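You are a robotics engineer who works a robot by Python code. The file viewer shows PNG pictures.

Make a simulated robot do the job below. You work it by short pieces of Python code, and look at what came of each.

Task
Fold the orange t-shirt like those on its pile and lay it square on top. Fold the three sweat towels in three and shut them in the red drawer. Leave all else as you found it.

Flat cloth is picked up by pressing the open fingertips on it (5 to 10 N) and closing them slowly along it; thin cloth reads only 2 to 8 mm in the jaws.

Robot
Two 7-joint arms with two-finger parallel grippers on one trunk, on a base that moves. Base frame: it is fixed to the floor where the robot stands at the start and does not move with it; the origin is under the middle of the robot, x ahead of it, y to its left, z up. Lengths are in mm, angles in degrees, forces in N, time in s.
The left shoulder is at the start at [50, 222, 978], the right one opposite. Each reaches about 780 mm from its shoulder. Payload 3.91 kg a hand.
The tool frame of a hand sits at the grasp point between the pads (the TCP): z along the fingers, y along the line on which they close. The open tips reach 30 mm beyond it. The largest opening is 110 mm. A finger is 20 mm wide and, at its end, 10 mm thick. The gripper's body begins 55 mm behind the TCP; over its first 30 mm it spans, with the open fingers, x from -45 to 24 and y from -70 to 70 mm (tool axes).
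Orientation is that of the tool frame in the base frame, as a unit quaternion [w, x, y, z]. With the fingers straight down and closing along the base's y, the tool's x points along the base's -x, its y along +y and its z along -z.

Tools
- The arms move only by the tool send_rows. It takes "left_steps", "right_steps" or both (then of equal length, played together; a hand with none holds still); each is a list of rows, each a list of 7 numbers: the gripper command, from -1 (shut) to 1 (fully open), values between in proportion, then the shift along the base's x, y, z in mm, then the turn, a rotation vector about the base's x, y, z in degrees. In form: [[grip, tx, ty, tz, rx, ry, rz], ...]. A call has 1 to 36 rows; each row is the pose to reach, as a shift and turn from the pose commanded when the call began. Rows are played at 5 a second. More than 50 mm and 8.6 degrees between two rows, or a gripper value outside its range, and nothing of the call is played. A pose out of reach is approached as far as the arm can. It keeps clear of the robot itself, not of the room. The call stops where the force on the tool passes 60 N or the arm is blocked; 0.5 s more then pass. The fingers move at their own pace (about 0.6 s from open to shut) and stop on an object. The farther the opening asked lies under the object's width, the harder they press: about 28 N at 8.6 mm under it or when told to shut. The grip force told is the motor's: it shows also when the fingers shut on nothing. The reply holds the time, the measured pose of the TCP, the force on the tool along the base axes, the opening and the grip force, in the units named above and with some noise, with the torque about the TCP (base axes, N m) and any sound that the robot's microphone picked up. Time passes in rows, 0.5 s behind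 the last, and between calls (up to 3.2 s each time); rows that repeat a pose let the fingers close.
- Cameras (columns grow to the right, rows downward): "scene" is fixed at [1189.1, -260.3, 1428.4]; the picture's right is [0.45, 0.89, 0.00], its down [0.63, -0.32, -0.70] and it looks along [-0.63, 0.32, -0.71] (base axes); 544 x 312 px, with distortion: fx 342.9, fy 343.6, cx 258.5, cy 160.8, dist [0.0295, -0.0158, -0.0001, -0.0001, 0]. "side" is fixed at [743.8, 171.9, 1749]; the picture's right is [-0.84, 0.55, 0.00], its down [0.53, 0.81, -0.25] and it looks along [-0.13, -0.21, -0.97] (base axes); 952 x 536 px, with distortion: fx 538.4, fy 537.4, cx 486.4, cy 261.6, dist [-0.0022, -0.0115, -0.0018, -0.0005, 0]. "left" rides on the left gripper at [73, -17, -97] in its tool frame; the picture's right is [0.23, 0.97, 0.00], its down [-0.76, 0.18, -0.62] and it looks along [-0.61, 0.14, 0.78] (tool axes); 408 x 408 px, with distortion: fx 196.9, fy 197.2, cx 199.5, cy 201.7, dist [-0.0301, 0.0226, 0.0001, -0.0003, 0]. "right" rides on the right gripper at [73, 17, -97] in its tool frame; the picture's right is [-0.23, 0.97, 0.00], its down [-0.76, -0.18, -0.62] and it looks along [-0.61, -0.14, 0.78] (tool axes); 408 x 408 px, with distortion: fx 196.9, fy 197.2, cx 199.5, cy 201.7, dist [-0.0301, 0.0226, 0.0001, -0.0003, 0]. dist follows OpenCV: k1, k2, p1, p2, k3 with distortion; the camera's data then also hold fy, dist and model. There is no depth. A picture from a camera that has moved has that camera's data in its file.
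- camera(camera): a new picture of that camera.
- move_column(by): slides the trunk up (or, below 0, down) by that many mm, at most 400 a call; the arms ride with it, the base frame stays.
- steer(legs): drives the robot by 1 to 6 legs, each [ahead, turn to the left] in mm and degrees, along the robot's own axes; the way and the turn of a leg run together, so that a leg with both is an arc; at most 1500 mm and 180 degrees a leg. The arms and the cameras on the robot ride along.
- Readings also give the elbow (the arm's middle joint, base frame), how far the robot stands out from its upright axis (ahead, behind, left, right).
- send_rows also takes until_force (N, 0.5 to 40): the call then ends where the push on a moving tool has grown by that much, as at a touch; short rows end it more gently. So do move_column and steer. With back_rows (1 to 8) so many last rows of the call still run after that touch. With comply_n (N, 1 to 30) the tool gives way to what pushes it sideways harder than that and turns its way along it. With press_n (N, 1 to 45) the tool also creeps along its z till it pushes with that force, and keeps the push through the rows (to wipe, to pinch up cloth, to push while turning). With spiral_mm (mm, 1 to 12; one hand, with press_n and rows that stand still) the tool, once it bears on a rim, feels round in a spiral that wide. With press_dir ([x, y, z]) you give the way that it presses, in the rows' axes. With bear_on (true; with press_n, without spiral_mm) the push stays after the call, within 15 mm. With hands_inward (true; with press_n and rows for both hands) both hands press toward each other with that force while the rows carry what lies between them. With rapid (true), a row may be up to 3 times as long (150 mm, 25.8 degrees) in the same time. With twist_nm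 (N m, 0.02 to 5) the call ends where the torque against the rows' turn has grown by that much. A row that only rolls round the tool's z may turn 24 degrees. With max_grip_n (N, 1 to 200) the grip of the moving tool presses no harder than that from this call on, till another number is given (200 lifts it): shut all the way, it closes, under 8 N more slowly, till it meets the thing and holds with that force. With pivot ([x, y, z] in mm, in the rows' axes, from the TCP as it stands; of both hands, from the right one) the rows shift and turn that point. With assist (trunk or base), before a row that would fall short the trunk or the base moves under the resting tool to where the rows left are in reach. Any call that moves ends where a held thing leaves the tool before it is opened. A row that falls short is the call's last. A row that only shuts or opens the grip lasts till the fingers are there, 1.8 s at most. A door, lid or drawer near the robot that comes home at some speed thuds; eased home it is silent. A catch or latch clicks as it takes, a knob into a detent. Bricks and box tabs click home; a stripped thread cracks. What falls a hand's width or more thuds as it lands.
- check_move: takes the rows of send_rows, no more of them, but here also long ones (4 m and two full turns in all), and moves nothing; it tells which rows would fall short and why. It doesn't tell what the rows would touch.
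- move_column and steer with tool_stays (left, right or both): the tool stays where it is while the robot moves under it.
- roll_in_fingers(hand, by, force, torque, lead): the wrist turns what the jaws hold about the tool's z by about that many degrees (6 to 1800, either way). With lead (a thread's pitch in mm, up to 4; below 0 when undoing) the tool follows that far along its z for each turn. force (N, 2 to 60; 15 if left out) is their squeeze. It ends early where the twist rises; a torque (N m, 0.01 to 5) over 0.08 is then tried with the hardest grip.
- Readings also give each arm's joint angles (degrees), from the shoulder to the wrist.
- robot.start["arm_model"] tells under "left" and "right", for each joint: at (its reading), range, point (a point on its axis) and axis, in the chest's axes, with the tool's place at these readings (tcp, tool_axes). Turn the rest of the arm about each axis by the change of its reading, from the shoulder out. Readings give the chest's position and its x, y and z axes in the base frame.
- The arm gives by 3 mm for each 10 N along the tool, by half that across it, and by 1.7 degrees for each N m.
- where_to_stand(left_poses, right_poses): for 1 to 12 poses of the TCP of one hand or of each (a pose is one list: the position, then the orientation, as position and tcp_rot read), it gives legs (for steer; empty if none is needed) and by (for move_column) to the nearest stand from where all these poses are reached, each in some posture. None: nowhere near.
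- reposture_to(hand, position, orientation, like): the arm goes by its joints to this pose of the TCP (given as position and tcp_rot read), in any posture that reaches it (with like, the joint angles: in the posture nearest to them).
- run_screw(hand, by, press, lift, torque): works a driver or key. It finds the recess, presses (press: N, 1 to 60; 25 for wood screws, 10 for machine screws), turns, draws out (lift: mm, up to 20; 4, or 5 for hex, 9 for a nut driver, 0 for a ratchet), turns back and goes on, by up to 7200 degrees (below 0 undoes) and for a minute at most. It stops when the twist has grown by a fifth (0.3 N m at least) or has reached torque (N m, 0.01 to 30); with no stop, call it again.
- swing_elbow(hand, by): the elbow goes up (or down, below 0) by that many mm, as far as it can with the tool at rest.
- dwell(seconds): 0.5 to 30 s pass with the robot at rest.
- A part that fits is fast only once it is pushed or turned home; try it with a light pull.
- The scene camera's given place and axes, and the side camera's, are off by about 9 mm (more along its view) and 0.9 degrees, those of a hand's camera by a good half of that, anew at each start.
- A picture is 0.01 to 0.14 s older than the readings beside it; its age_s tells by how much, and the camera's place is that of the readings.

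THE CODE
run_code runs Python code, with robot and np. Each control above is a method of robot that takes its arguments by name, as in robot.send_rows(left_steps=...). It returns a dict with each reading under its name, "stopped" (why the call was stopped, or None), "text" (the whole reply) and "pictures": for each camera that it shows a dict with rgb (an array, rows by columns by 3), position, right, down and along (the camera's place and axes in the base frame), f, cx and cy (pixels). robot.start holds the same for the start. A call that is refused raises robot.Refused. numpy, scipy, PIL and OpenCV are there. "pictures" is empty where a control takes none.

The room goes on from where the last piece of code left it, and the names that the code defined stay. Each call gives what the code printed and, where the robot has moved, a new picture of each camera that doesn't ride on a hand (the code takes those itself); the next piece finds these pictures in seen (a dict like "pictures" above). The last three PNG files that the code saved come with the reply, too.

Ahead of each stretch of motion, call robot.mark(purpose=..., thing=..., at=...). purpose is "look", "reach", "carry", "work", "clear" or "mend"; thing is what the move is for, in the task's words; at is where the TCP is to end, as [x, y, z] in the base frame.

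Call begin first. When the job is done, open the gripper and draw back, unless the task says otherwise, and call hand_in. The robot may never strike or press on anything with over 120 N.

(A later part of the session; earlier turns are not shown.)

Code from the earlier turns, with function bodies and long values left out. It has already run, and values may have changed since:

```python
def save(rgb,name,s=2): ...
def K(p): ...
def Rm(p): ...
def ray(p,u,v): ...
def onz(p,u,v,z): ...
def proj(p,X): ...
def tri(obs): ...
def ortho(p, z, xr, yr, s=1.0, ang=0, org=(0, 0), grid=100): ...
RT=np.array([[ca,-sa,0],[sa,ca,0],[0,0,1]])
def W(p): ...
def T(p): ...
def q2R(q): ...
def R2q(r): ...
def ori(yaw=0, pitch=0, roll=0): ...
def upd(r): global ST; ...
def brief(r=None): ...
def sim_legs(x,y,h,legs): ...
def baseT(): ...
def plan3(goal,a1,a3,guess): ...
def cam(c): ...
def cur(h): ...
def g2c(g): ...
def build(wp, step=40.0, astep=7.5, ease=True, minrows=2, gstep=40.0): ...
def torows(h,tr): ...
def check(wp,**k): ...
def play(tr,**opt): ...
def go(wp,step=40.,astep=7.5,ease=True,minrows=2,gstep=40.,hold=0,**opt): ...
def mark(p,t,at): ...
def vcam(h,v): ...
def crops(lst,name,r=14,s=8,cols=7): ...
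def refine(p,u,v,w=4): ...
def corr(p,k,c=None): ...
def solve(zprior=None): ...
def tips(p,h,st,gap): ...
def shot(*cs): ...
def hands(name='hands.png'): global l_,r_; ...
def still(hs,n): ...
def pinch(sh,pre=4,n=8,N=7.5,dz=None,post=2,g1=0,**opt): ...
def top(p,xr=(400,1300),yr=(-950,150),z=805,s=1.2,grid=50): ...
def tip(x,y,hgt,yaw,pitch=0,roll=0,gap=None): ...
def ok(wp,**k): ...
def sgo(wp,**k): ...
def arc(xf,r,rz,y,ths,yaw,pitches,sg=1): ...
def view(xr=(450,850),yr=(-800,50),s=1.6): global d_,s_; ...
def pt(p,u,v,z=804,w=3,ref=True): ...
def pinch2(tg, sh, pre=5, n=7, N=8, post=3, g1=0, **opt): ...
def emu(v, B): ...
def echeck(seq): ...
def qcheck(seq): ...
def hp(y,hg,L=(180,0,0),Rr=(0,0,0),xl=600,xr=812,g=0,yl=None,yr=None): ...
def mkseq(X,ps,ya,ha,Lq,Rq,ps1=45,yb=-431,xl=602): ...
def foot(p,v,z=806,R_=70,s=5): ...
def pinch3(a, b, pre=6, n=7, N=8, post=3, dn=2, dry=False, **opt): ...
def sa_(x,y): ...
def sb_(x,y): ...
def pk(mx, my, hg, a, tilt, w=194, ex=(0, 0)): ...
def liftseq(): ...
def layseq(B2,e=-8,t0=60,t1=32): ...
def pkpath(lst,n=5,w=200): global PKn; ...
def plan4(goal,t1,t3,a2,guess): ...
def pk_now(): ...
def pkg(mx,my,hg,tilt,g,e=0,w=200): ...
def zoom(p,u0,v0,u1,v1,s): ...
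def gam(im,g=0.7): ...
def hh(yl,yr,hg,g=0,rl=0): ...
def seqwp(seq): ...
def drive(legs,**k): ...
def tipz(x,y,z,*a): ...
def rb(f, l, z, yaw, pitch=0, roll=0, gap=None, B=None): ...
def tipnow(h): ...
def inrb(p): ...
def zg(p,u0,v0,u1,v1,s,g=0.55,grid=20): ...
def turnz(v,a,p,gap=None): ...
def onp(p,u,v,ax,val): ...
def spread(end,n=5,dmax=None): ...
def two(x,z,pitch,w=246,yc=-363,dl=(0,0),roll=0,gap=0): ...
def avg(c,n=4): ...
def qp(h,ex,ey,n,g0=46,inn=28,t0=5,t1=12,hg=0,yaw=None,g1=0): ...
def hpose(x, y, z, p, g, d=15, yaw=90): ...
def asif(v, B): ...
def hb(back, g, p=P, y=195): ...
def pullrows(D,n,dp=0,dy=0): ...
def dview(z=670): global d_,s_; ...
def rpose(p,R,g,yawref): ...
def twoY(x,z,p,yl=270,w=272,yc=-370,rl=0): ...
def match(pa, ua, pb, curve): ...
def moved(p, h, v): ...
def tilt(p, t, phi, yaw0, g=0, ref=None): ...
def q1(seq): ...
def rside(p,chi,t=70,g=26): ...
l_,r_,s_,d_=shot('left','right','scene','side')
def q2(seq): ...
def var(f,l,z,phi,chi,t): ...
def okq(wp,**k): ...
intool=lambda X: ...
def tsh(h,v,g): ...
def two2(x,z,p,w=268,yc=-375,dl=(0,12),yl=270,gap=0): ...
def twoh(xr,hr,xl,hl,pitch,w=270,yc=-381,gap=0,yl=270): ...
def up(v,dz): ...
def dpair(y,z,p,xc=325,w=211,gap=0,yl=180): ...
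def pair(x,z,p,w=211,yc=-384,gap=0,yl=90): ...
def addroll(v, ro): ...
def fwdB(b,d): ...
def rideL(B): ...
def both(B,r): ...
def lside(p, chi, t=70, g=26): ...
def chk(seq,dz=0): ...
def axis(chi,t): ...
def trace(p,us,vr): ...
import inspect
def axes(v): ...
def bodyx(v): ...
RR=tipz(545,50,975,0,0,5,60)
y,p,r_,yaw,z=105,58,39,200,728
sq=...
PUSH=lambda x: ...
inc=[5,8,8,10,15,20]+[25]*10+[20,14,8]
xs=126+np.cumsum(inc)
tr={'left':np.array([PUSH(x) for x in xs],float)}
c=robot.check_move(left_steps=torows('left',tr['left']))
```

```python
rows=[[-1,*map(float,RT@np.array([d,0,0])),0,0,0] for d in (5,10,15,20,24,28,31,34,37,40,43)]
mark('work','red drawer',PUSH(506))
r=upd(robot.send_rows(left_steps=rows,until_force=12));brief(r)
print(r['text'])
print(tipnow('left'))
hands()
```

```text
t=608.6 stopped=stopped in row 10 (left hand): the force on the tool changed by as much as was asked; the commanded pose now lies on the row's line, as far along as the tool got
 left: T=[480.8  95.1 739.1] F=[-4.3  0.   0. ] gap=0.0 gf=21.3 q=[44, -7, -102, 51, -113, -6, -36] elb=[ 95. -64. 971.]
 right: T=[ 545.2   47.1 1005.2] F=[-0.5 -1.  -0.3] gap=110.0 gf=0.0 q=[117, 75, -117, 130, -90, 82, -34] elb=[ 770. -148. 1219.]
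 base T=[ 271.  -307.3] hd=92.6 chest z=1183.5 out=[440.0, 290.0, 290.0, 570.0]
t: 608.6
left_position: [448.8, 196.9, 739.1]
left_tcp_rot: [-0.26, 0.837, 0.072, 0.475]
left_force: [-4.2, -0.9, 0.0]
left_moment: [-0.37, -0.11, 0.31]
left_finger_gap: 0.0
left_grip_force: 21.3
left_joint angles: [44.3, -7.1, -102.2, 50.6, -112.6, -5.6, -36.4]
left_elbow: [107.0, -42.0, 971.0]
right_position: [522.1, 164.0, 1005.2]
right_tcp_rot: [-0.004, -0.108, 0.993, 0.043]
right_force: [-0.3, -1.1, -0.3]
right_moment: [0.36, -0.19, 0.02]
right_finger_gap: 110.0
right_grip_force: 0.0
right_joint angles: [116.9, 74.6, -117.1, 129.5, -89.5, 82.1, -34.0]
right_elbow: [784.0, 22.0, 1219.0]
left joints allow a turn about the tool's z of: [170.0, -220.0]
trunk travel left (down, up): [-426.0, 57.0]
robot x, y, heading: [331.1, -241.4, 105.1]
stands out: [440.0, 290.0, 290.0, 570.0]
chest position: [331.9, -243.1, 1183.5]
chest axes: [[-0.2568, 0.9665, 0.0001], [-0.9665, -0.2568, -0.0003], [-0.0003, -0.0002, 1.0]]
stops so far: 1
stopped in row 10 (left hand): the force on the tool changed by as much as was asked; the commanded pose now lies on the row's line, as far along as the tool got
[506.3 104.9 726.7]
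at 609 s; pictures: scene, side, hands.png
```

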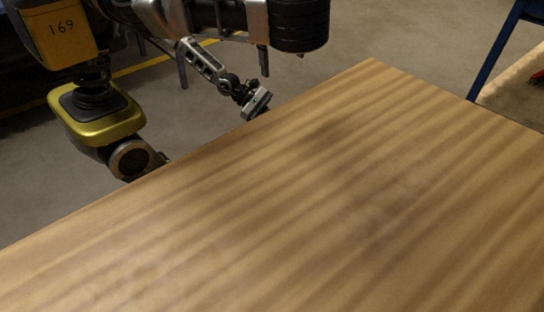

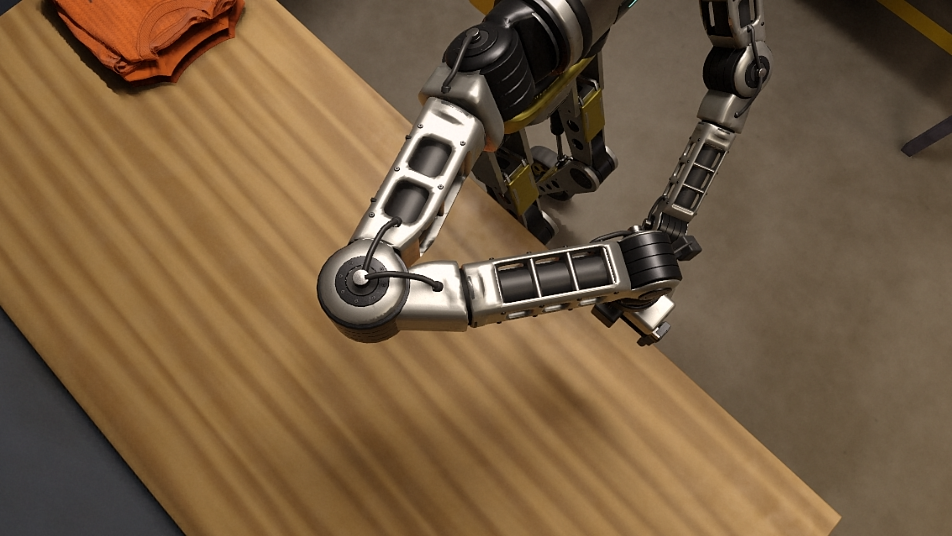

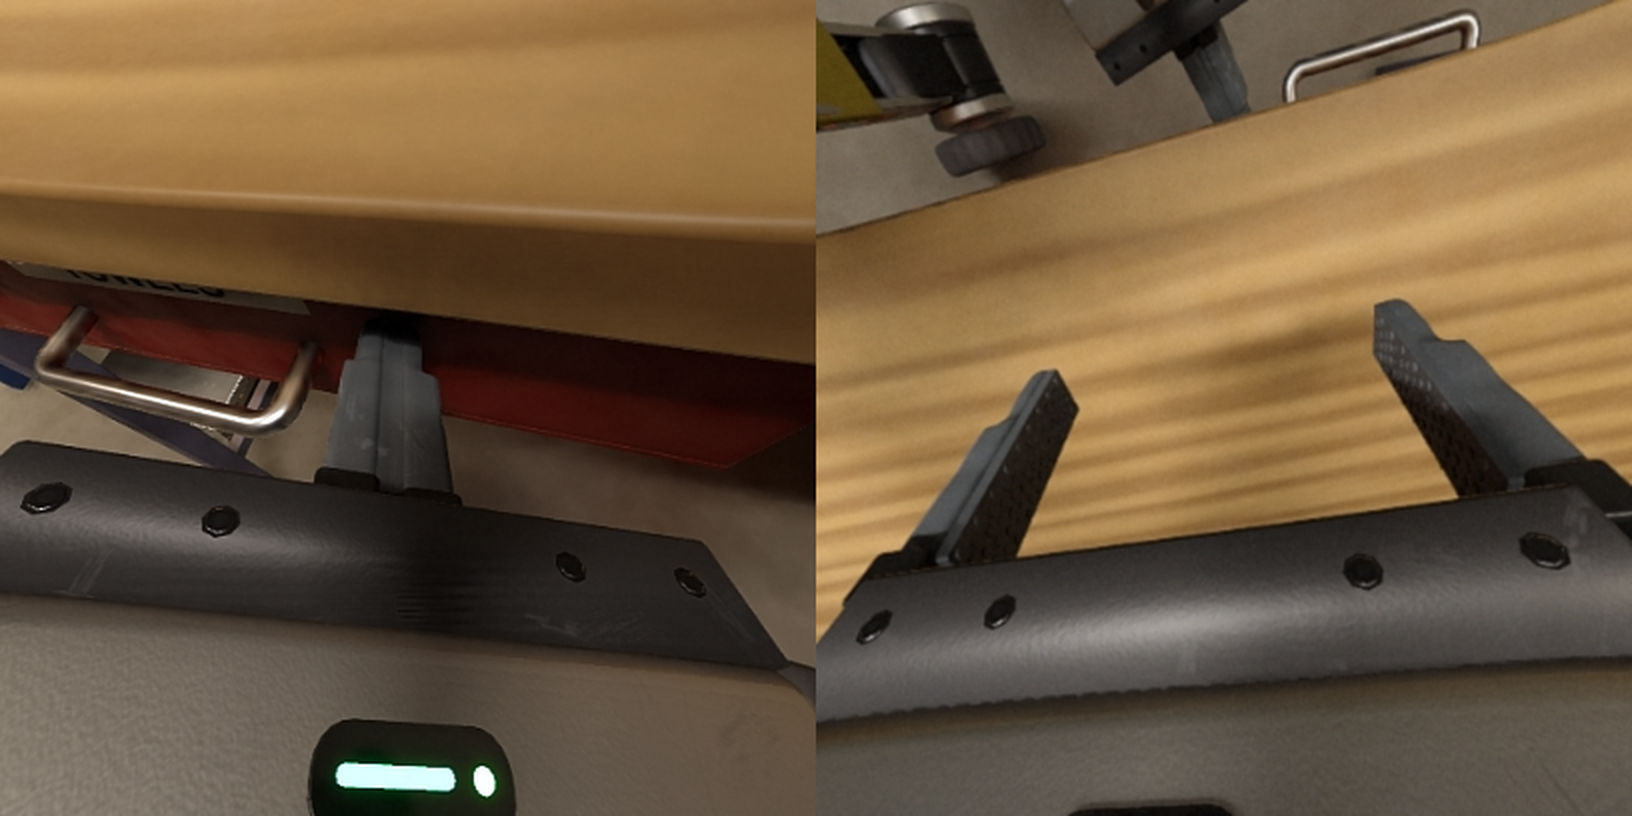

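```python
X,e=tri([(r_,240,38),(l_,135,210)]);print('bar corner',T(X).round(0),e, onp(r_,284,21,2,710).round(0), onp(l_,80,197,2,710).round(0))
sq=[{'left':tipz(455,98,738,200,57,38,20)},{'left':tipz(370,80,800,196,45,28,80)},{'left':tipz(290,70,890,190,30,15,110)}]
mark('clear','red drawer',sq[-1]['left'])
r=sgo(seqwp(sq),step=34)
hands()
d_,s_=avg('side',3),avg('scene',3)
print(onp(l_,204,124,2,760).round(0))
```

```text
bar corner [478. 158. 698.] [0.6, 0.6] [474. 221. 710.] [474. 208. 710.]
10 rows: every row is in reach
t=610.9 stopped=None
 left: T=[275.6  62.7 916.2] F=[ 0.2 -1.5 -3.8] gap=108.3 gf=0.1 q=[35, 22, -54, 118, -135, 83, -17] elb=[ -57. -100.  961.]
 right: T=[ 545.1   47.1 1004.9] F=[-1.3 -2.   0. ] gap=110.0 gf=0.1 q=[117, 75, -117, 130, -90, 82, -34] elb=[ 770. -148. 1219.]
 base T=[ 270.8 -307.4] hd=92.6 chest z=1183.9 out=[440.0, 290.0, 390.0, 570.0]
[361.  93. 760.]
at 611 s; pictures: scene, side, hands.png
```

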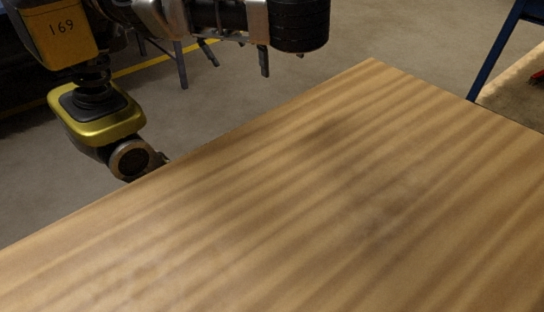

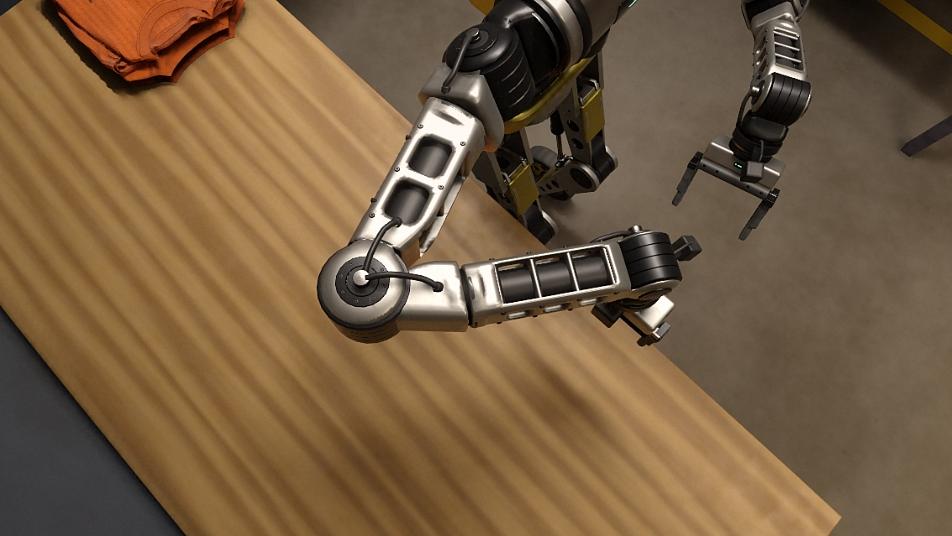

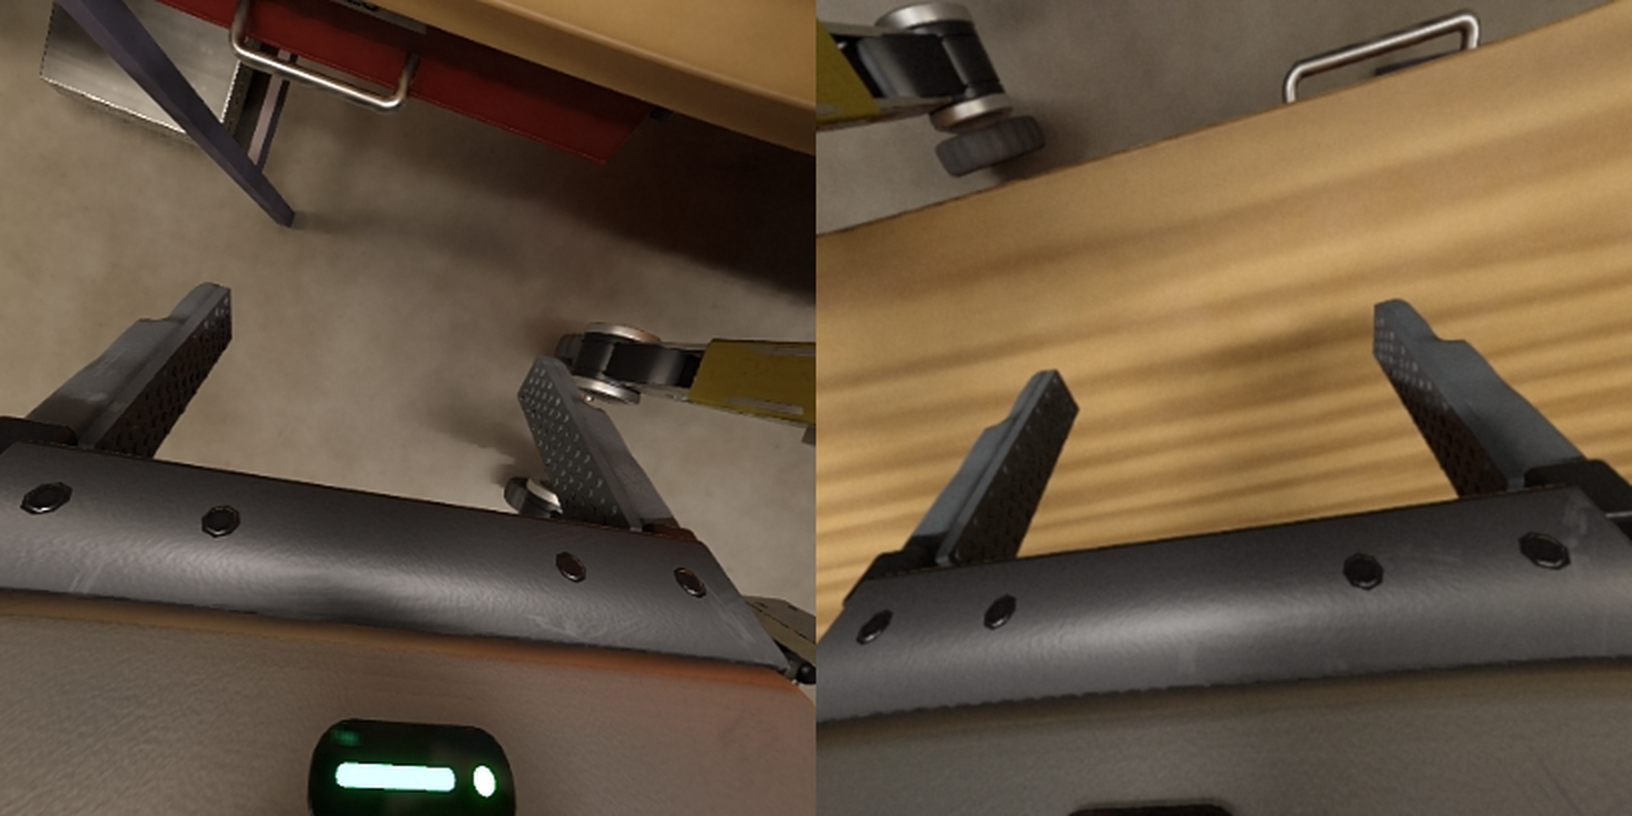

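```python
S0=robot.start['pictures'];print(S0.keys())
d0,s0=S0['side'],S0['scene']
save(np.vstack([d0['rgb'],d_['rgb']]),'a.png',1)
save(np.hstack([zg(d0,620,300,760,440,4),zg(d_,620,300,760,440,4)]),'b.png',1)
save(np.hstack([zg(d0,20,0,270,110,3),zg(d_,20,0,270,110,3)]),'c.png',1)
```

```text
dict_keys(['scene', 'right', 'left', 'side'])
at 611 s; pictures: a.png, b.png, c.png
```

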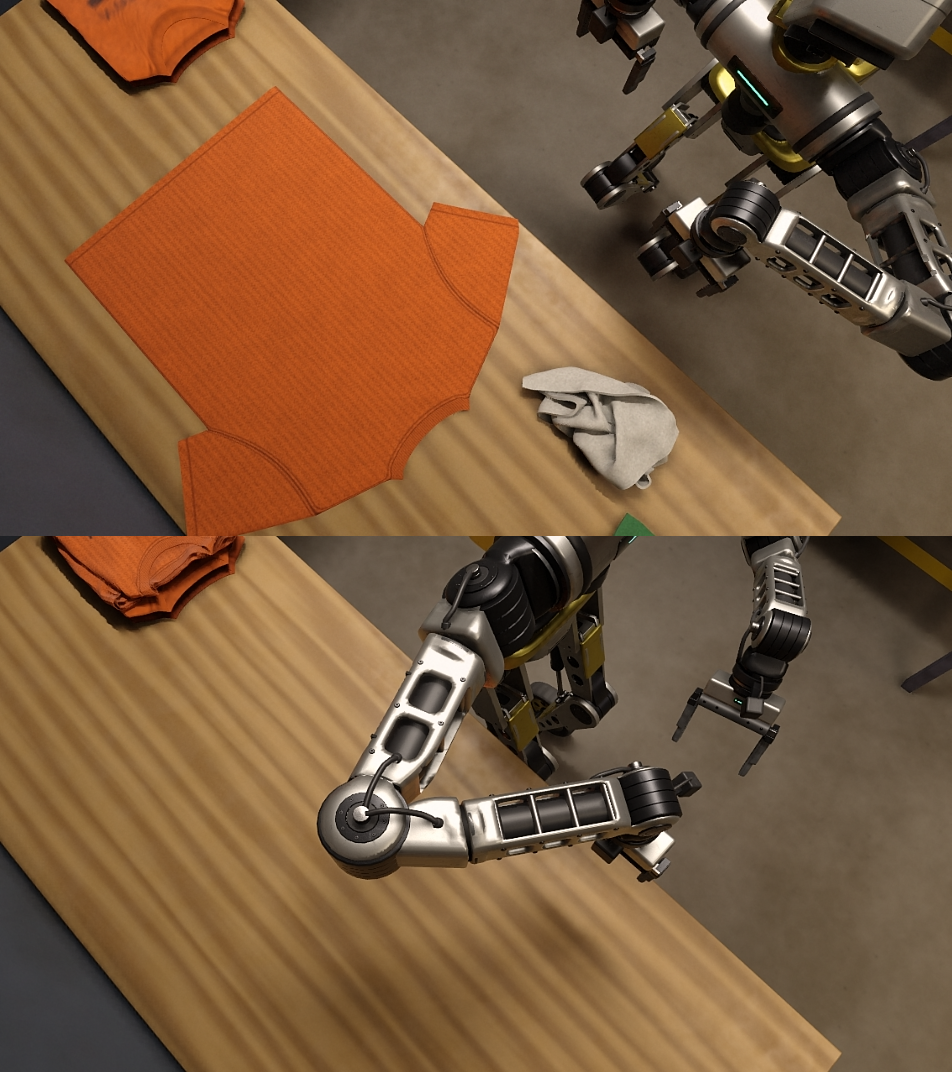

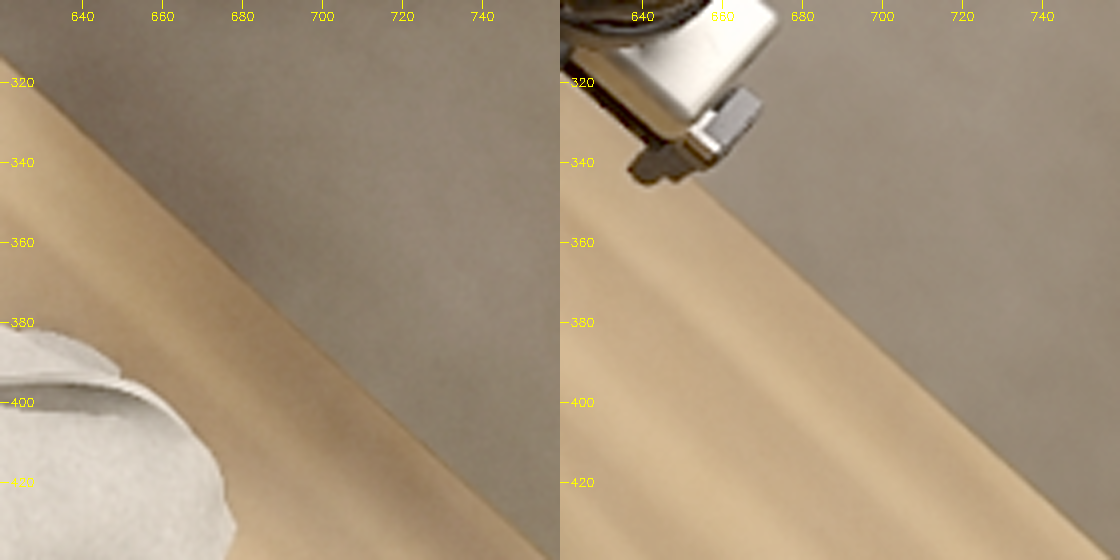

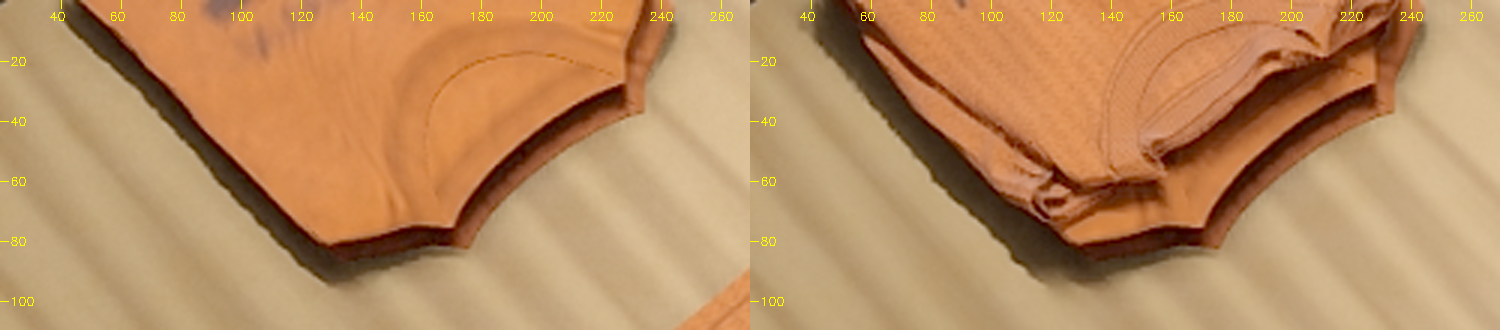

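Request:
hand_in()

```text
Handed in.
```

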